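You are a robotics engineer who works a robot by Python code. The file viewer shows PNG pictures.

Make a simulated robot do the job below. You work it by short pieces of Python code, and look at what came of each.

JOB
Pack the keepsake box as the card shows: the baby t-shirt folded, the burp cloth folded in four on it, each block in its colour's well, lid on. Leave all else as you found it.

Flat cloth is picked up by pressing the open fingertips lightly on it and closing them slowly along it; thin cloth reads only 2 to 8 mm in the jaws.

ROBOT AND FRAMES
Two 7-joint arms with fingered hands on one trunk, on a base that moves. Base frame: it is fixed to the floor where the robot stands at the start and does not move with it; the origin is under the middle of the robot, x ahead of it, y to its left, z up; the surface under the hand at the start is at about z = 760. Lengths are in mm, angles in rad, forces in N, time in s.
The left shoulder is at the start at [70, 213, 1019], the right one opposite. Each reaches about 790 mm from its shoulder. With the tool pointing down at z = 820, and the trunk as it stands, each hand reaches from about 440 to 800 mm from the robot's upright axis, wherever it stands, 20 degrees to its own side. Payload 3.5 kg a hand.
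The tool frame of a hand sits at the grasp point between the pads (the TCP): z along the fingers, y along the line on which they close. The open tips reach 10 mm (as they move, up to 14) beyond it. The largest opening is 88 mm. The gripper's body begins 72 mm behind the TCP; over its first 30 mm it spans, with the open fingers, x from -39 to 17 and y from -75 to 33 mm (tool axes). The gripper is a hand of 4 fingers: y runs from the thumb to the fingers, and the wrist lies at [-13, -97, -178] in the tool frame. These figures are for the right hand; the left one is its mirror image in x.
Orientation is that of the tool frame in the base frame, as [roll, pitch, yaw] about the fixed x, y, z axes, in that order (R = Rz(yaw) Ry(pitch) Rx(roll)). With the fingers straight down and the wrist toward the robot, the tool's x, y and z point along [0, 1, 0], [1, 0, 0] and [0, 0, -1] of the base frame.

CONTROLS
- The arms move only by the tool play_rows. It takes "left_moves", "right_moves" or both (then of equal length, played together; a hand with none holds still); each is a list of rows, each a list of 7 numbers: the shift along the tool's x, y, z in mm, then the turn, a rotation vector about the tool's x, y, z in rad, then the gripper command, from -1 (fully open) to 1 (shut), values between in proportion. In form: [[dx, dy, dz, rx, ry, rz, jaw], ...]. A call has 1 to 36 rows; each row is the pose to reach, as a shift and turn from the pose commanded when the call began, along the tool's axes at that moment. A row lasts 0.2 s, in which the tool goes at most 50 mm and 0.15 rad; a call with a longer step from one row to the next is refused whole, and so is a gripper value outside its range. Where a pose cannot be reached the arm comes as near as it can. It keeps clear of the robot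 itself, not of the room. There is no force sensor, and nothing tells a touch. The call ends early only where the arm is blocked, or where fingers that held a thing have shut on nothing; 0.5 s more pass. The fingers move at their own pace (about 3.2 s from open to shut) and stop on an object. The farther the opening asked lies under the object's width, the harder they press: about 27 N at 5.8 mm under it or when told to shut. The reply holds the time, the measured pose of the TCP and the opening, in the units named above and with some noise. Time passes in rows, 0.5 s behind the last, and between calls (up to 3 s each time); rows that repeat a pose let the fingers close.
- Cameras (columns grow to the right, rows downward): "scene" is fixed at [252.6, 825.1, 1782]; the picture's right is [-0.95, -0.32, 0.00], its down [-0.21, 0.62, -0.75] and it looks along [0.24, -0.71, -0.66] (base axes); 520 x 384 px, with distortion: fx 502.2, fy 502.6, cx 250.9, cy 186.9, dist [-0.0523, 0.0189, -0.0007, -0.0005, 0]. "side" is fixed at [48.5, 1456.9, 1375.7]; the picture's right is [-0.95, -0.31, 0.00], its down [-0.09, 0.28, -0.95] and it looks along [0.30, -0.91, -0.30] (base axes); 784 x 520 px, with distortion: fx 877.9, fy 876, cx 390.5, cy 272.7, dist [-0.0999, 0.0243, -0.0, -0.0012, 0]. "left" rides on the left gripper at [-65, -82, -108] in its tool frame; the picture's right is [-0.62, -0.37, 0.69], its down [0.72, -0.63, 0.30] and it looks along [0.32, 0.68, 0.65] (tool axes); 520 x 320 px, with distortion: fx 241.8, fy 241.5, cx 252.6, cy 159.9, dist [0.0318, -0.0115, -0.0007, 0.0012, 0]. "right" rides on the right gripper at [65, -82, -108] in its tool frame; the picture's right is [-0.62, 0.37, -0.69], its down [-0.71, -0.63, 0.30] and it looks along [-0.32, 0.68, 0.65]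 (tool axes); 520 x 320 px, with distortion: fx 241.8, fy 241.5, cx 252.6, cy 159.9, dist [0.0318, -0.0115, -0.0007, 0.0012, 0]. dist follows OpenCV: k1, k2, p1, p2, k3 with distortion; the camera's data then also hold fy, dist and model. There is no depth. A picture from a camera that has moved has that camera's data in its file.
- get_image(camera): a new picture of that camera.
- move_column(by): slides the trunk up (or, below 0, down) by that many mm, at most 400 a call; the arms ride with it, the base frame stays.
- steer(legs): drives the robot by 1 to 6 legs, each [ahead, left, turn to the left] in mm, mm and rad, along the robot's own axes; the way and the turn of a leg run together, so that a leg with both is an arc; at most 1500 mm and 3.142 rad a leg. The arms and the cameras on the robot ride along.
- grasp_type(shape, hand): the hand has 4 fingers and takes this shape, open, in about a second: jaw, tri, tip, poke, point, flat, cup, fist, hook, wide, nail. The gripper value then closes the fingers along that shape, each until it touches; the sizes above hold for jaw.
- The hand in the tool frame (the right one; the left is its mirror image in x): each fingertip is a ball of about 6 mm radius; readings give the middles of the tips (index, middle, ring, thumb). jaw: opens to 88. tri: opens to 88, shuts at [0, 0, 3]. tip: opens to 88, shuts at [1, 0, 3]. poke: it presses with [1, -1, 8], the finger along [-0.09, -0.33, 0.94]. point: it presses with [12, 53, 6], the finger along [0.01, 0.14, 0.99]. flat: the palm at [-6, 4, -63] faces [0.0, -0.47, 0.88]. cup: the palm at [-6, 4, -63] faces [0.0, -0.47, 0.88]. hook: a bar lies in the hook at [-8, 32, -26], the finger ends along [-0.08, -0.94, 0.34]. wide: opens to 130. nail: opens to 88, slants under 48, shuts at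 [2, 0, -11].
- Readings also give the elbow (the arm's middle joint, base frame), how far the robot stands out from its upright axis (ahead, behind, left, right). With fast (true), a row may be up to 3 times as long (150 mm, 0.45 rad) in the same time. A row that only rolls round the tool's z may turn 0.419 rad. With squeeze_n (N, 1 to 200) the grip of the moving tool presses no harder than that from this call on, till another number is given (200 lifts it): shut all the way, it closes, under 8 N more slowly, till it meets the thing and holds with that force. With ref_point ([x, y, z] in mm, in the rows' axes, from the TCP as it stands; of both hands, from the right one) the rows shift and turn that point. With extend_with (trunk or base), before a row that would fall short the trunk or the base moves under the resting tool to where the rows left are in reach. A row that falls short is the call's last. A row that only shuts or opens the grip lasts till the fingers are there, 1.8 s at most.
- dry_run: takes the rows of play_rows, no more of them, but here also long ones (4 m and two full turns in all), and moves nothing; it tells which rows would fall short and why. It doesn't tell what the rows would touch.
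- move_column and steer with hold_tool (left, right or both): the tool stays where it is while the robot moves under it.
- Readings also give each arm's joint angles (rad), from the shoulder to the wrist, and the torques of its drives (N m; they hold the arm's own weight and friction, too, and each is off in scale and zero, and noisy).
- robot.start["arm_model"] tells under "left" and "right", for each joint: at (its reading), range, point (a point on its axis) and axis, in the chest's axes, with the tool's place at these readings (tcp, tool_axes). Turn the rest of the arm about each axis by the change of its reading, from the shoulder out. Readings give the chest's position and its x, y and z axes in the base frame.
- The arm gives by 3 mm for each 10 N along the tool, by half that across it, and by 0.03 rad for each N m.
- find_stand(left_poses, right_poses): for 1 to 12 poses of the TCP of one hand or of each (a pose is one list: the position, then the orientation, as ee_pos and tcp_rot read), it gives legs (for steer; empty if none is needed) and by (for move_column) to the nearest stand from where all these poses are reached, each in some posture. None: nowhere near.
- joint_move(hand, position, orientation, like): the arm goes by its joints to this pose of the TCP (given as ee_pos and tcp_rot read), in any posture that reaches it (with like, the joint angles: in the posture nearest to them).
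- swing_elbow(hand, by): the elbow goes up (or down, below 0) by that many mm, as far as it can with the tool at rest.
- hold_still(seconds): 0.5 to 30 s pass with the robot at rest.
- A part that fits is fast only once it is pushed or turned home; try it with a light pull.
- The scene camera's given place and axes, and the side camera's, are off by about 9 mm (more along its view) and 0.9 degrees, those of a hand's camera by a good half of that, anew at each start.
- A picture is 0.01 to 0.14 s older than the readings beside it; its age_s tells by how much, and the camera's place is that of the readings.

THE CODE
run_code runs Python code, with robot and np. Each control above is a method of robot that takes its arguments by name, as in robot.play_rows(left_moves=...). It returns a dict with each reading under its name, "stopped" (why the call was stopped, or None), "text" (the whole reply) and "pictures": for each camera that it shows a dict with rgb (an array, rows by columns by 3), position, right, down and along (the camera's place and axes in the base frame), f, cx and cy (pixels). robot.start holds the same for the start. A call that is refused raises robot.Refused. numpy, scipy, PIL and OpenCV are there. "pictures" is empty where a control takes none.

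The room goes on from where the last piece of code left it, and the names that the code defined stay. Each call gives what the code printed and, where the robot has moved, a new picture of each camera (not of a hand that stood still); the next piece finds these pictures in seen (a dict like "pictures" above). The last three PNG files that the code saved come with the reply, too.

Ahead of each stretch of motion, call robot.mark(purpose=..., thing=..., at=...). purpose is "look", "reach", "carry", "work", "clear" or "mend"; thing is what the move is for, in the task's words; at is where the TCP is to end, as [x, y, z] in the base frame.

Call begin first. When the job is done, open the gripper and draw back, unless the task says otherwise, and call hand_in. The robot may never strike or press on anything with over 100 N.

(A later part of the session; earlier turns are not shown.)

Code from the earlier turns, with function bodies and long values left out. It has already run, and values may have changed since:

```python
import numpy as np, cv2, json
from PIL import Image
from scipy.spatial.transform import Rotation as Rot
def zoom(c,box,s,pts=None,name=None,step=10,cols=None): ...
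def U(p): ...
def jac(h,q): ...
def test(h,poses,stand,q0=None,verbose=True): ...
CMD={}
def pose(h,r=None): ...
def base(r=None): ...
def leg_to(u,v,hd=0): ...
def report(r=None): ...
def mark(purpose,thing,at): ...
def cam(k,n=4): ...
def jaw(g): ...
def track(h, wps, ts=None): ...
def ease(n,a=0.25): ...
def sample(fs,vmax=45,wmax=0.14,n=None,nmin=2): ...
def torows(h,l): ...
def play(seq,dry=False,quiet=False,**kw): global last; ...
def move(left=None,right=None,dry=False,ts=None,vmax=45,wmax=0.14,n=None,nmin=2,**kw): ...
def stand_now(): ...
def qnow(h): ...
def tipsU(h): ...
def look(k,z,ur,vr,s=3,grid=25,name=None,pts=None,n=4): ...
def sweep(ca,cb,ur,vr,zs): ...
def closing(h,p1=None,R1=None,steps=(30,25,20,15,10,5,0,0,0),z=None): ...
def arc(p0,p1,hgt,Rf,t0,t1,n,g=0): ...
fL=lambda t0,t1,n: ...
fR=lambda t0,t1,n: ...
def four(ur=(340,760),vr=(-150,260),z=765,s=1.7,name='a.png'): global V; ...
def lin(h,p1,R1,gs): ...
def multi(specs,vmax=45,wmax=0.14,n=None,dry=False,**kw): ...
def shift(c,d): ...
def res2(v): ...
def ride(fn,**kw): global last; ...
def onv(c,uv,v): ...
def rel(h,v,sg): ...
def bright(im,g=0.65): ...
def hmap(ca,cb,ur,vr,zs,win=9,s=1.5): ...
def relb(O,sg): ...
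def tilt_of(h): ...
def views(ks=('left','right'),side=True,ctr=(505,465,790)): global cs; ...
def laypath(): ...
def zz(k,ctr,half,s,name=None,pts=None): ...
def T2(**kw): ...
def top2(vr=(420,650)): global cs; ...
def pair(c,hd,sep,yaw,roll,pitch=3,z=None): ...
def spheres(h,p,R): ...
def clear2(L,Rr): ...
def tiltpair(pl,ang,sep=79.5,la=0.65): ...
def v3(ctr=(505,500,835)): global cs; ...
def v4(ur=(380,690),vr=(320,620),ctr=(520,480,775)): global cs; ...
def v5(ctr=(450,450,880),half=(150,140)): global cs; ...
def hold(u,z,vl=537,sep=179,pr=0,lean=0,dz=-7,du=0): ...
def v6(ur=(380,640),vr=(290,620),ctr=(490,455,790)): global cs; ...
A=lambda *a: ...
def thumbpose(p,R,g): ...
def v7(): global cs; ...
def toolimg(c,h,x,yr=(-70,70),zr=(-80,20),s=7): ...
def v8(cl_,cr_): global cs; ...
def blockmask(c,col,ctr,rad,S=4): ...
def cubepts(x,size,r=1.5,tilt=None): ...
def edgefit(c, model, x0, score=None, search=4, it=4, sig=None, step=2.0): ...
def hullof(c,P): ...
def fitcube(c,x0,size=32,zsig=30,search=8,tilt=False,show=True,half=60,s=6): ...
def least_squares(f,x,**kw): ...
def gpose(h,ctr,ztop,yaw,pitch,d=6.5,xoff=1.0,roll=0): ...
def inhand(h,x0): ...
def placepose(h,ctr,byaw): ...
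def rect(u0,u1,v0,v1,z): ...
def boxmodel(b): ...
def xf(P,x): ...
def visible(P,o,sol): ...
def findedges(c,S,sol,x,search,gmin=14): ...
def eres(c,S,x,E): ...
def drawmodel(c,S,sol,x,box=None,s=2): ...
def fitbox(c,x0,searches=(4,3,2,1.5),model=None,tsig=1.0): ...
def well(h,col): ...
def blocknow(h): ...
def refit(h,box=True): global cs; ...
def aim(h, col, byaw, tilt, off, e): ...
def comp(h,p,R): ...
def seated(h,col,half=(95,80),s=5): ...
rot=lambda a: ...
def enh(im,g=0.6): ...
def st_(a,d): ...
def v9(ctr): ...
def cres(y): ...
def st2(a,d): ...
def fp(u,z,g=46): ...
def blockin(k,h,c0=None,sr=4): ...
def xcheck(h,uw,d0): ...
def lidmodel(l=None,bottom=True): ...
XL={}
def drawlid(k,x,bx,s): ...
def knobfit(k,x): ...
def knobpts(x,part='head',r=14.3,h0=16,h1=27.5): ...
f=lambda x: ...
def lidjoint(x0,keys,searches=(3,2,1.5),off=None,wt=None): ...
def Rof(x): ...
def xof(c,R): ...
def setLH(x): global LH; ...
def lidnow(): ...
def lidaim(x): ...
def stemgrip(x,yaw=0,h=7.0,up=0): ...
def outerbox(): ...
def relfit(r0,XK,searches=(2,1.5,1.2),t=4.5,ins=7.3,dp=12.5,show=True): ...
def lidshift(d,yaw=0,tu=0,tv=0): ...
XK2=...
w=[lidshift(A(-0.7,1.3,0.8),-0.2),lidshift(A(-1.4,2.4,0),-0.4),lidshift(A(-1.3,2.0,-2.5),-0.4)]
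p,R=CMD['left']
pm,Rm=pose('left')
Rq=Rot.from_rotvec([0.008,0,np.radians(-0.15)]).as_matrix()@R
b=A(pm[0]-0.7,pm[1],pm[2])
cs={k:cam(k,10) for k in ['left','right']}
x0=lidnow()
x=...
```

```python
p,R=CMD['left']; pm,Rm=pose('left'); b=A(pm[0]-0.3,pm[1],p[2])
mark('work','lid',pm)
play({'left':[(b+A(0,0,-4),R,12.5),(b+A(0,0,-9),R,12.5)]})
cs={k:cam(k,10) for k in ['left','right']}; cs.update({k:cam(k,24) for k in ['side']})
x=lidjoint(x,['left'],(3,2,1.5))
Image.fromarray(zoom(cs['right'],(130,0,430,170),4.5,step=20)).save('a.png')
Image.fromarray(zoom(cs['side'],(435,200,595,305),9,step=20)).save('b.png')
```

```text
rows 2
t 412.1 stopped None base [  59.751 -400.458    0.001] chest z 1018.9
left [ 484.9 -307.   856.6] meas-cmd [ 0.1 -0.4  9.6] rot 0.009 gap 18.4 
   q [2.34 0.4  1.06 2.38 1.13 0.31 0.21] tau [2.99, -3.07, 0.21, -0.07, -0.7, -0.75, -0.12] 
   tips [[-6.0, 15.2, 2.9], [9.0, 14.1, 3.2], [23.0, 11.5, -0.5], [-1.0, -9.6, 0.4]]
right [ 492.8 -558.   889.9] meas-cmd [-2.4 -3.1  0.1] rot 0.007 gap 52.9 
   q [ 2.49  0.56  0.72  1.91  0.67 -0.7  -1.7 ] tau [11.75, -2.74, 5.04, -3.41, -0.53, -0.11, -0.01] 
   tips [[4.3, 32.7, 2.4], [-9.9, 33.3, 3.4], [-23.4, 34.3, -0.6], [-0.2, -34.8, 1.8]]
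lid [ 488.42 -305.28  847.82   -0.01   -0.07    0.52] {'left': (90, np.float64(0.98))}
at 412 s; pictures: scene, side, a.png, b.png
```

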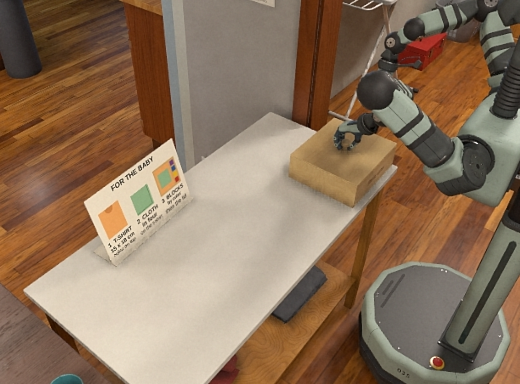

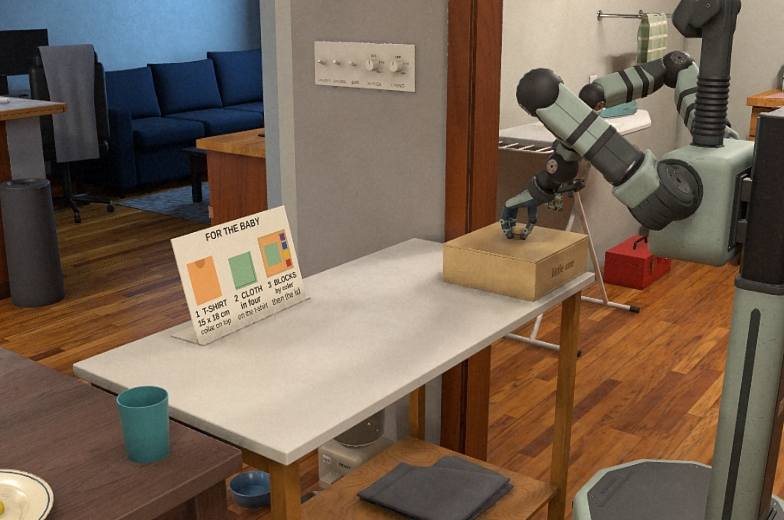

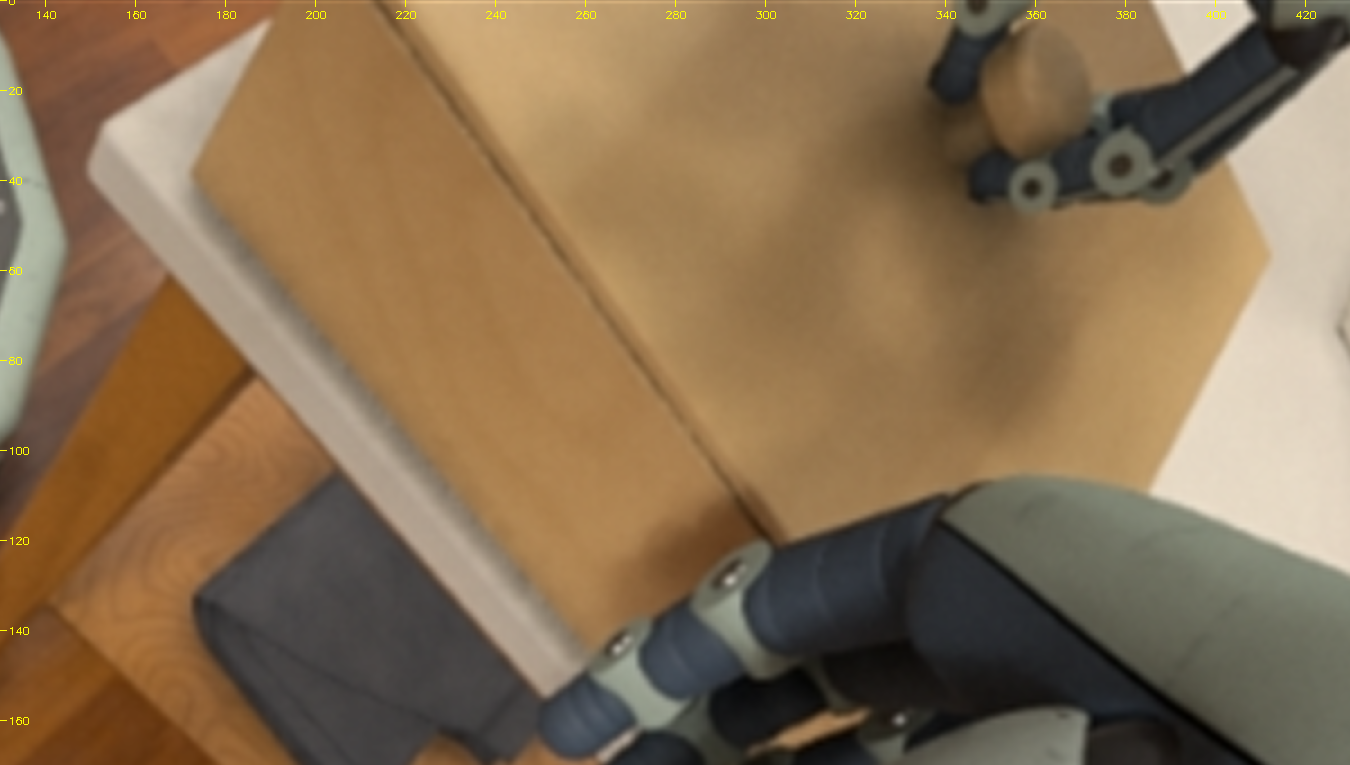

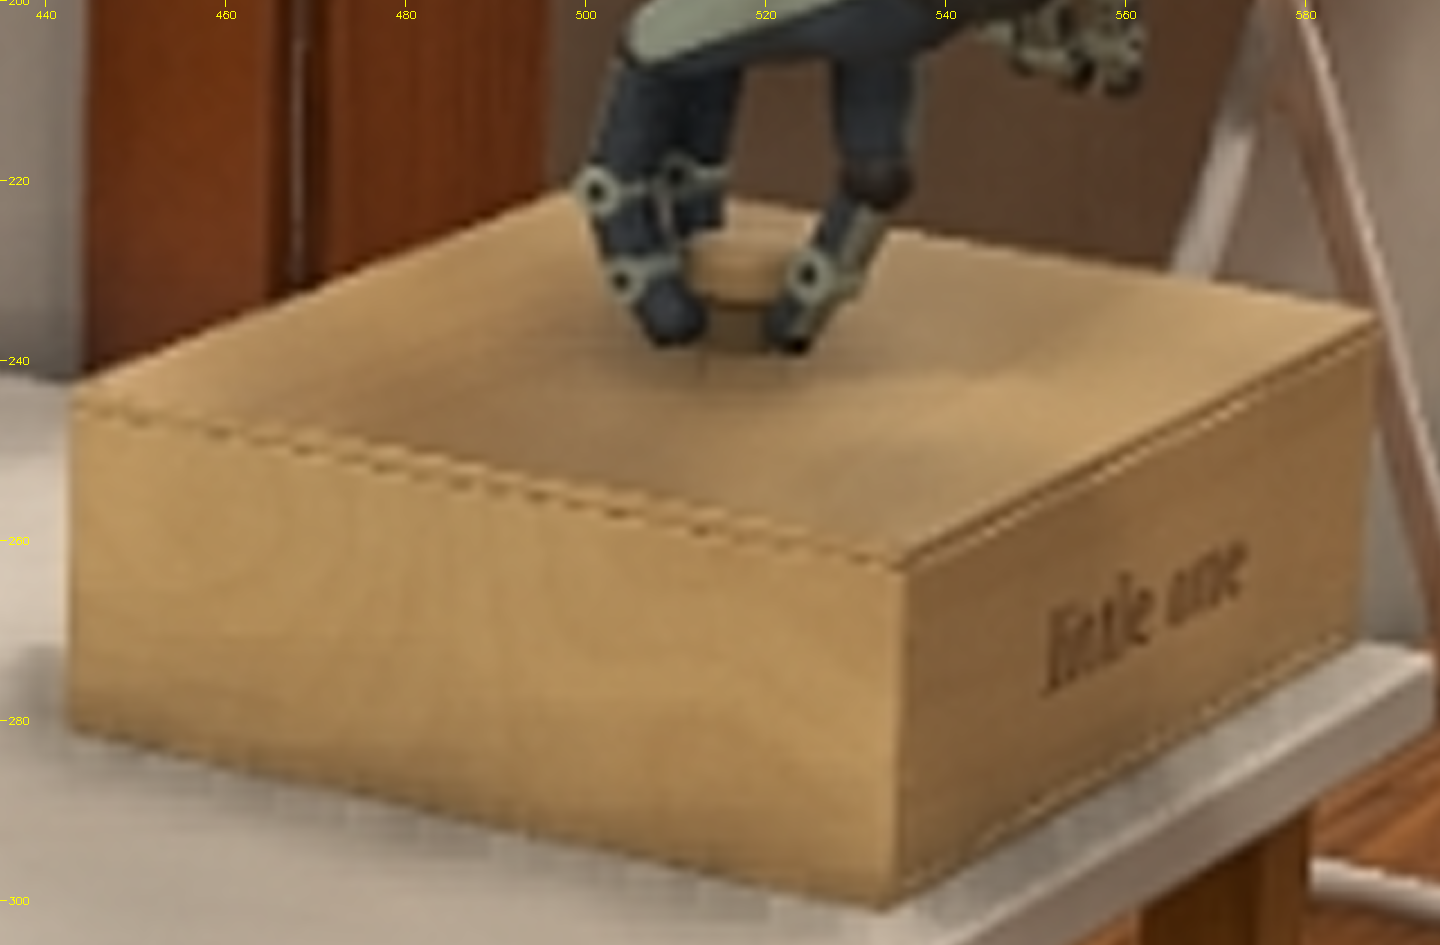

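```python
p,R=CMD['left']; pm,Rm=pose('left'); b=A(pm[0],pm[1],857.3)
e=b+A(0,70,125)
test('left',[(b+A(0,0,45),R),(e,R)],stand_now(),qnow('left'))
rows=[(b-A(0,0,1),R,16),(b,R,30),(b+A(1,0,1),R,44),(b+A(1.5,0,2),R,54),(b+A(2,0,10),R,58),(b+A(2,1,34),R,62),(b+A(2,14,68),R,68),(b+A(1,40,100),R,74),(b+A(0,62,119),R,80),(e,R,84)]
print(clear2(rows,[CMD['right']]*len(rows)))
mark('clear','lid',e)
play({'left':rows})
cs={k:cam(k,10) for k in ['left','right']}; cs.update({k:cam(k,24) for k in ['side','scene']})
Image.fromarray(zoom(cs['right'],(130,0,430,170),4.5,step=20)).save('a.png')
Image.fromarray(zoom(cs['side'],(435,200,595,305),9,step=20)).save('b.png')
Image.fromarray(cv2.resize(cs['scene']['rgb'],None,fx=2.5,fy=2.5,interpolation=cv2.INTER_CUBIC)).save('c.png')
```

```text
left [ 485. -307.  902.] err 0.0 0.000 q [2.52 0.41 1.02 2.33 1.03 0.13 0.14] marg 0.19 j4 elbow [ 299.  -93. 1239.]
left [ 485. -237.  982.] err 0.0 0.000 q [ 2.68  0.73  1.09  2.27  1.17 -0.11 -0.18] marg 0.24 j4 elbow [ 242.  -10. 1226.]
[135, 135, 134, 134, 135, 142, 165, 196, 221, 231]
rows 10
t 414.6 stopped None base [  59.783 -400.553    0.001] chest z 1018.9
left [ 485.3 -236.9  982.9] meas-cmd [0.4 0.1 0.6] rot 0.005 gap 63.9 
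   q [ 2.67  0.75  1.14  2.3   1.22 -0.12 -0.16] tau [8.57, -3.42, 4.06, -3.28, -0.22, 0.53, 0.02] 
   tips [[-5.3, 39.4, 4.5], [8.9, 38.8, 3.4], [22.5, 40.1, 0.9], [-0.5, -38.7, 2.0]]
right [ 494.2 -557.8  889.7] meas-cmd [-1.  -2.9 -0.1] rot 0.007 gap 52.9 
   q [ 2.5   0.56  0.72  1.91  0.67 -0.7  -1.7 ] tau [12.22, -2.54, 5.29, -3.03, -0.42, 0.0, -0.03] 
   tips [[4.3, 32.7, 2.4], [-9.9, 33.3, 3.4], [-23.4, 34.3, -0.6], [-0.2, -34.8, 1.8]]
at 415 s; pictures: scene, left, side, a.png, b.png, c.png
```

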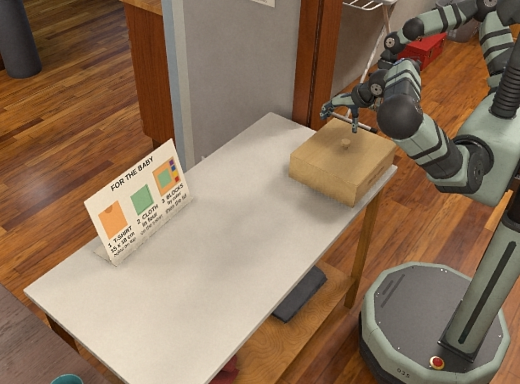

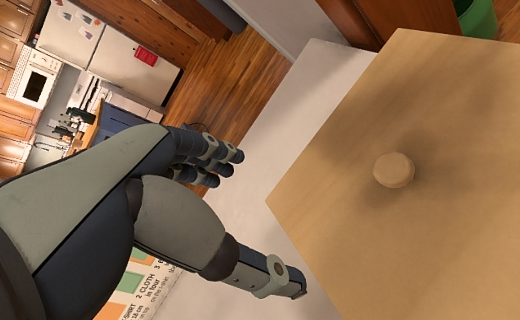

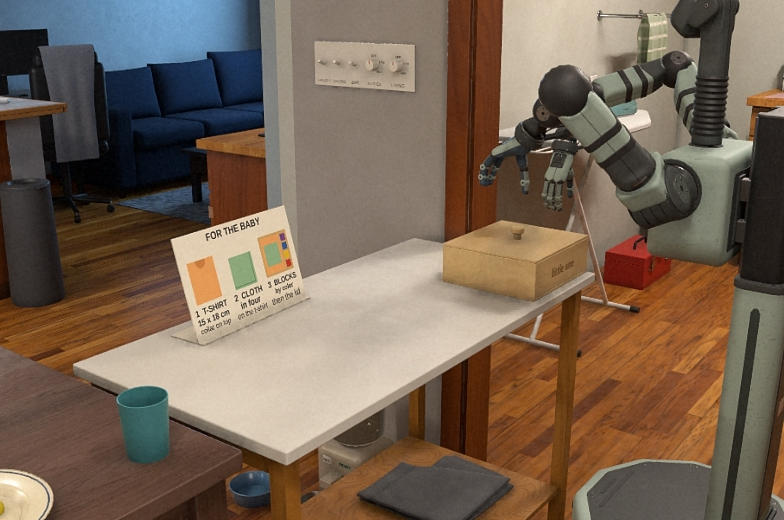

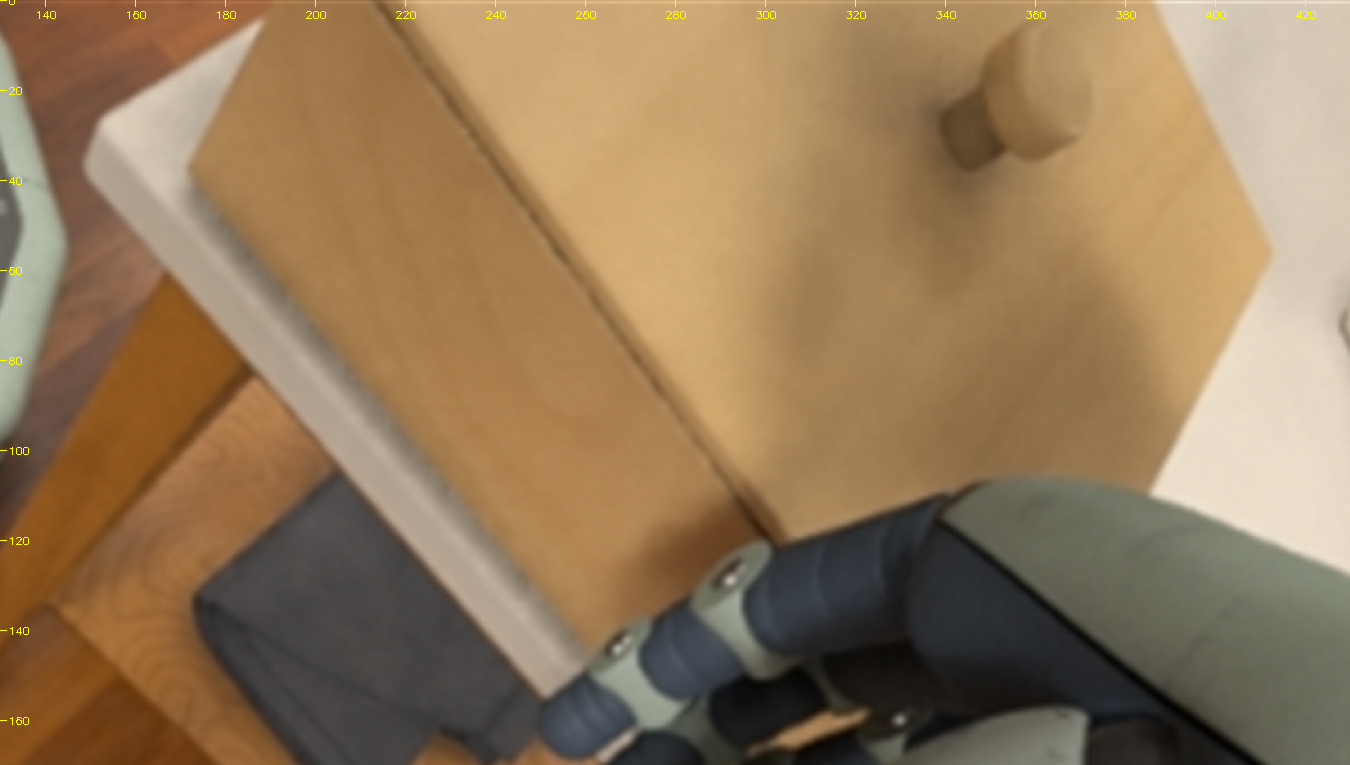

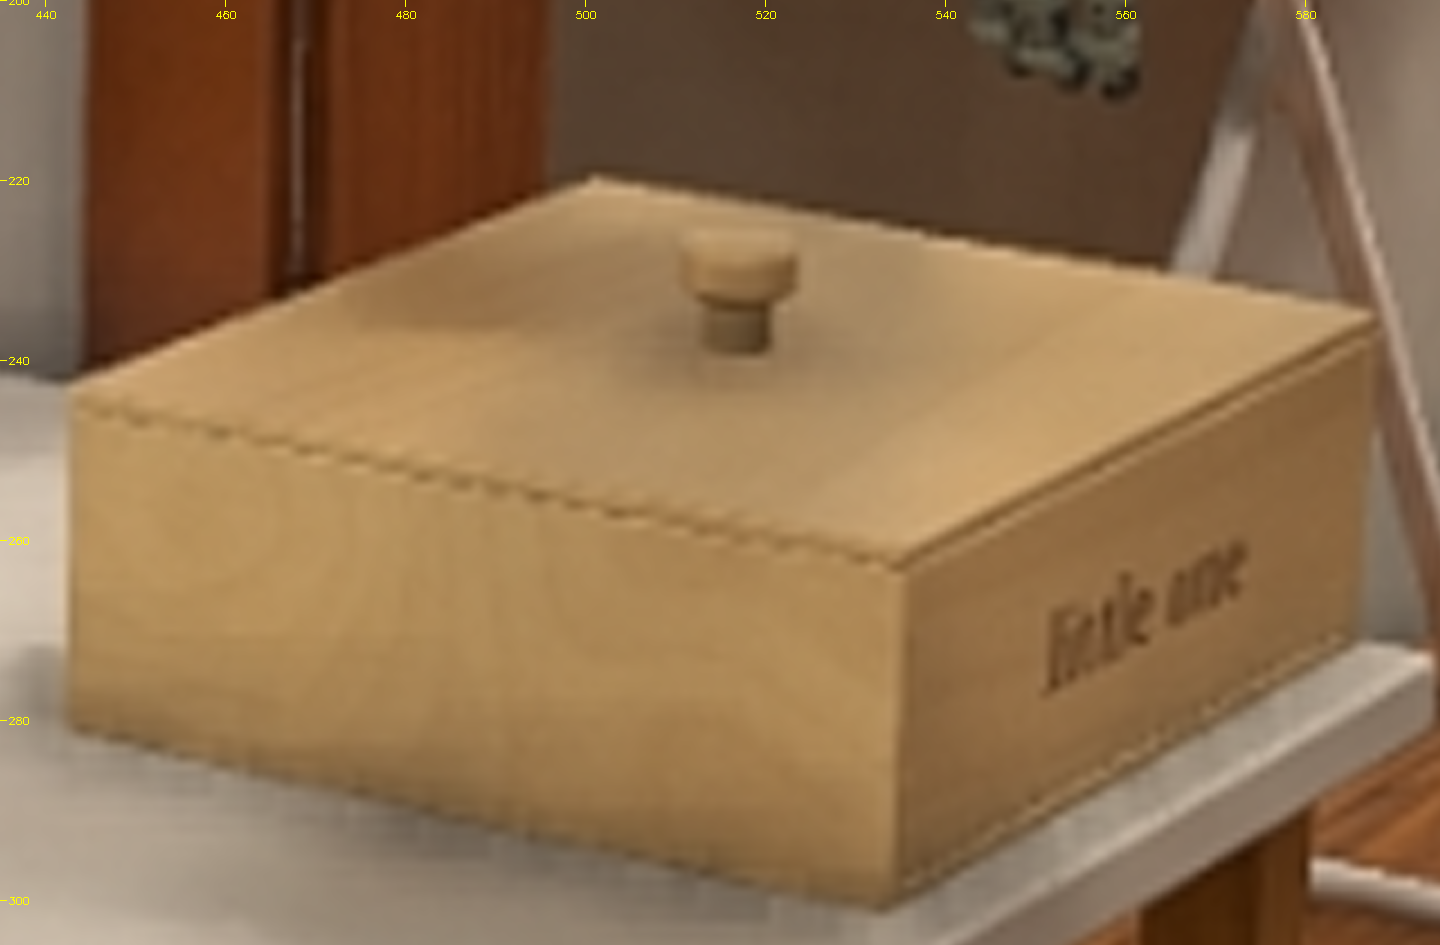

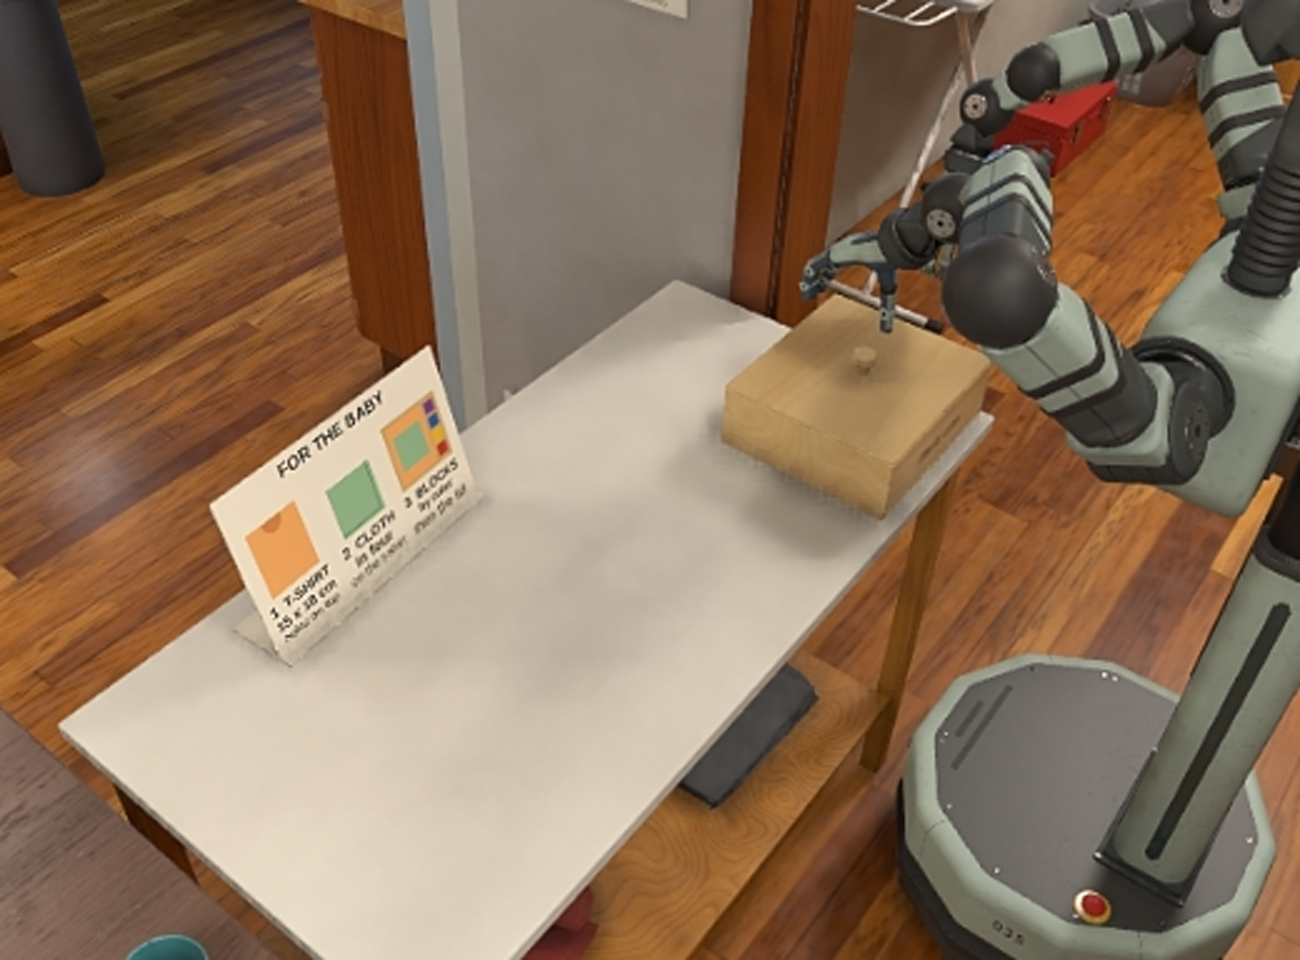

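```python
for k,n in (('scene','a'),('side','b')):
    a=robot.start['pictures'][k]['rgb']; b=cs[k]['rgb'].astype(np.uint8)
    d=np.clip(np.abs(a.astype(float)-b).mean(-1)*4,0,255).astype(np.uint8)
    Image.fromarray(np.vstack([np.hstack([a,b]),np.hstack([np.dstack([d]*3),np.zeros_like(a)])])).save(n+'.png')
```

```text
at 415 s; pictures: a.png, b.png
```

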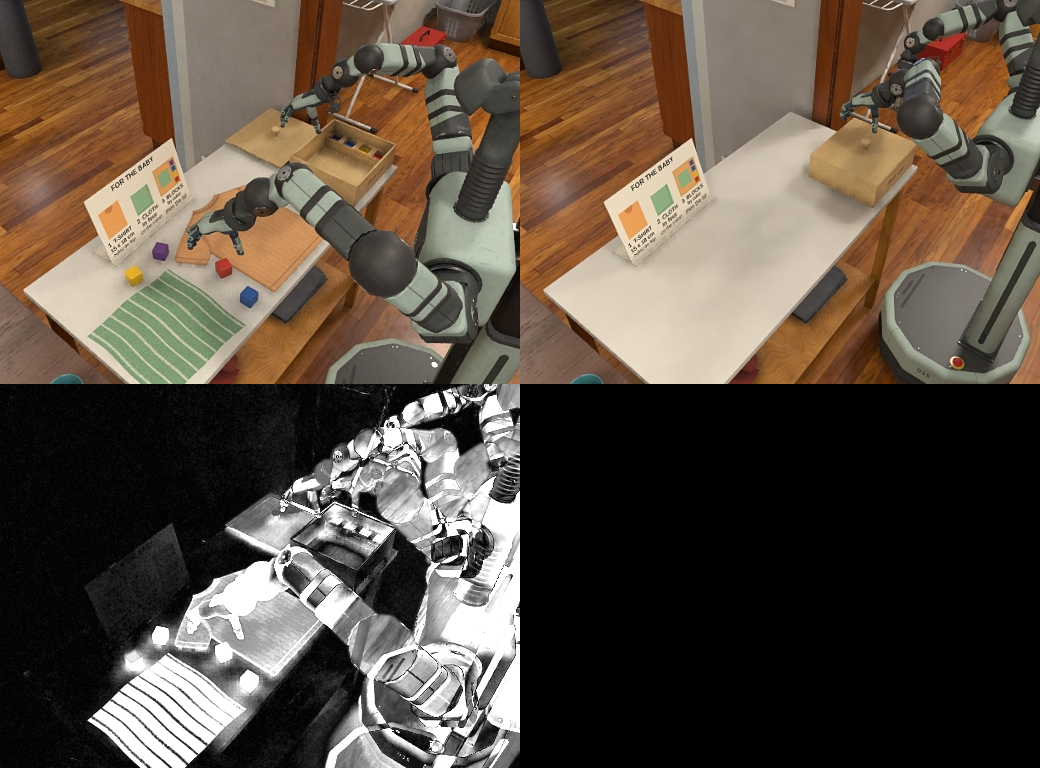

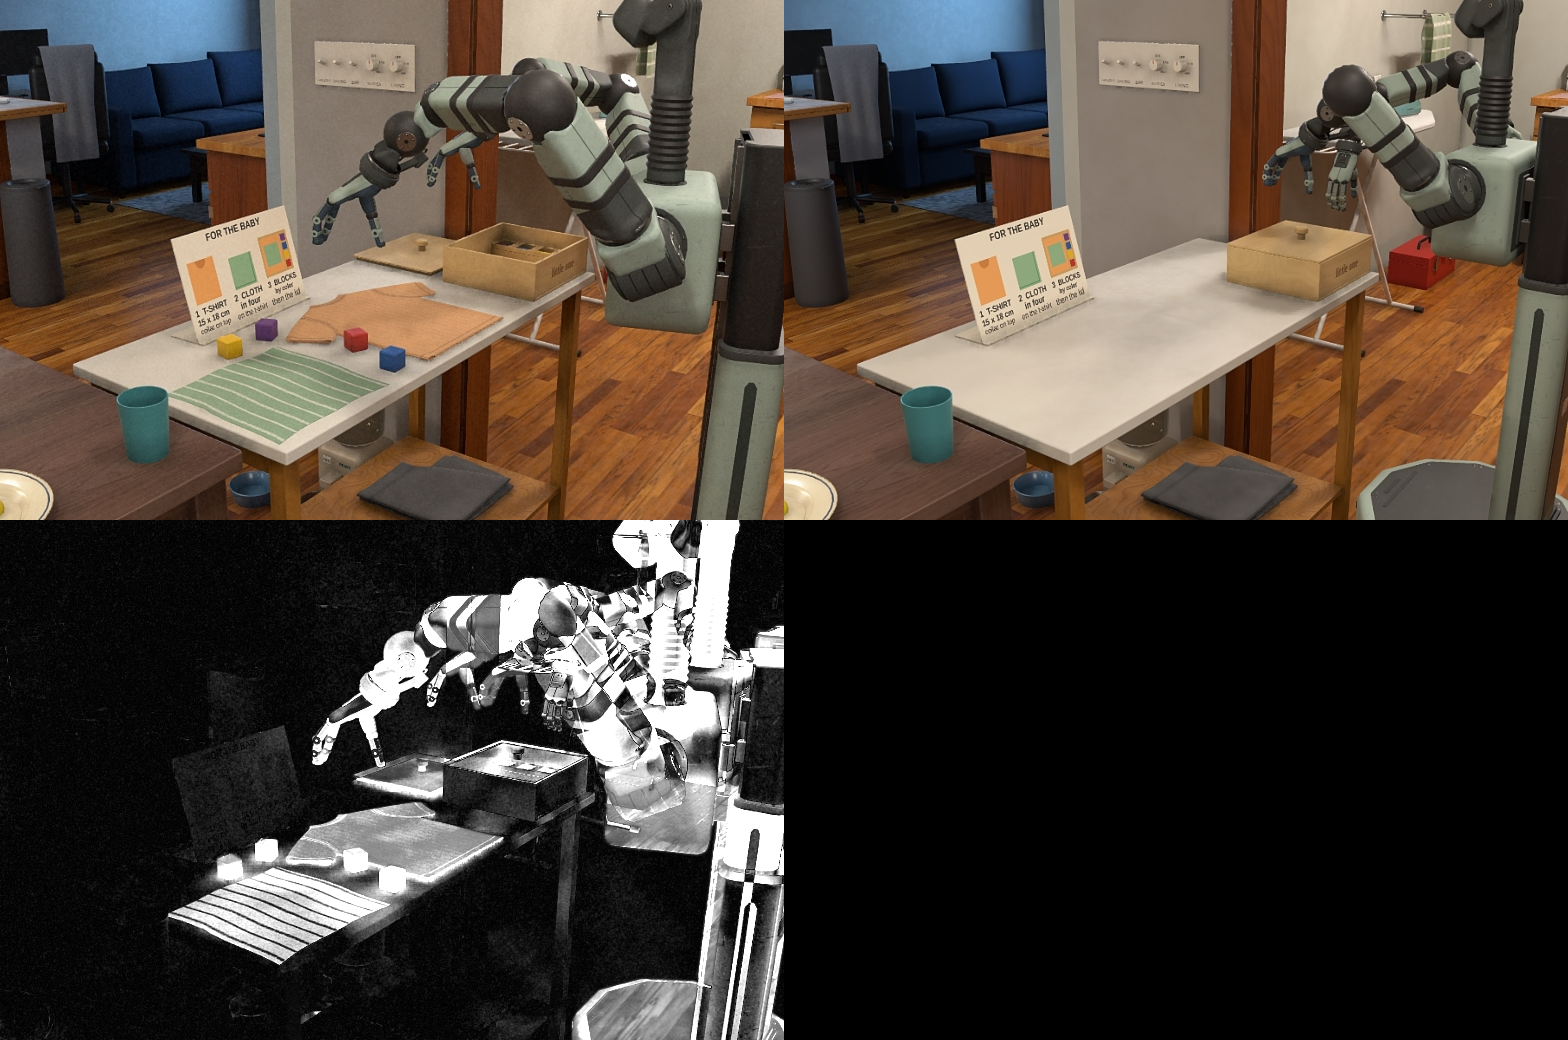

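Request:
hand_in()

```text
Handed in.
```

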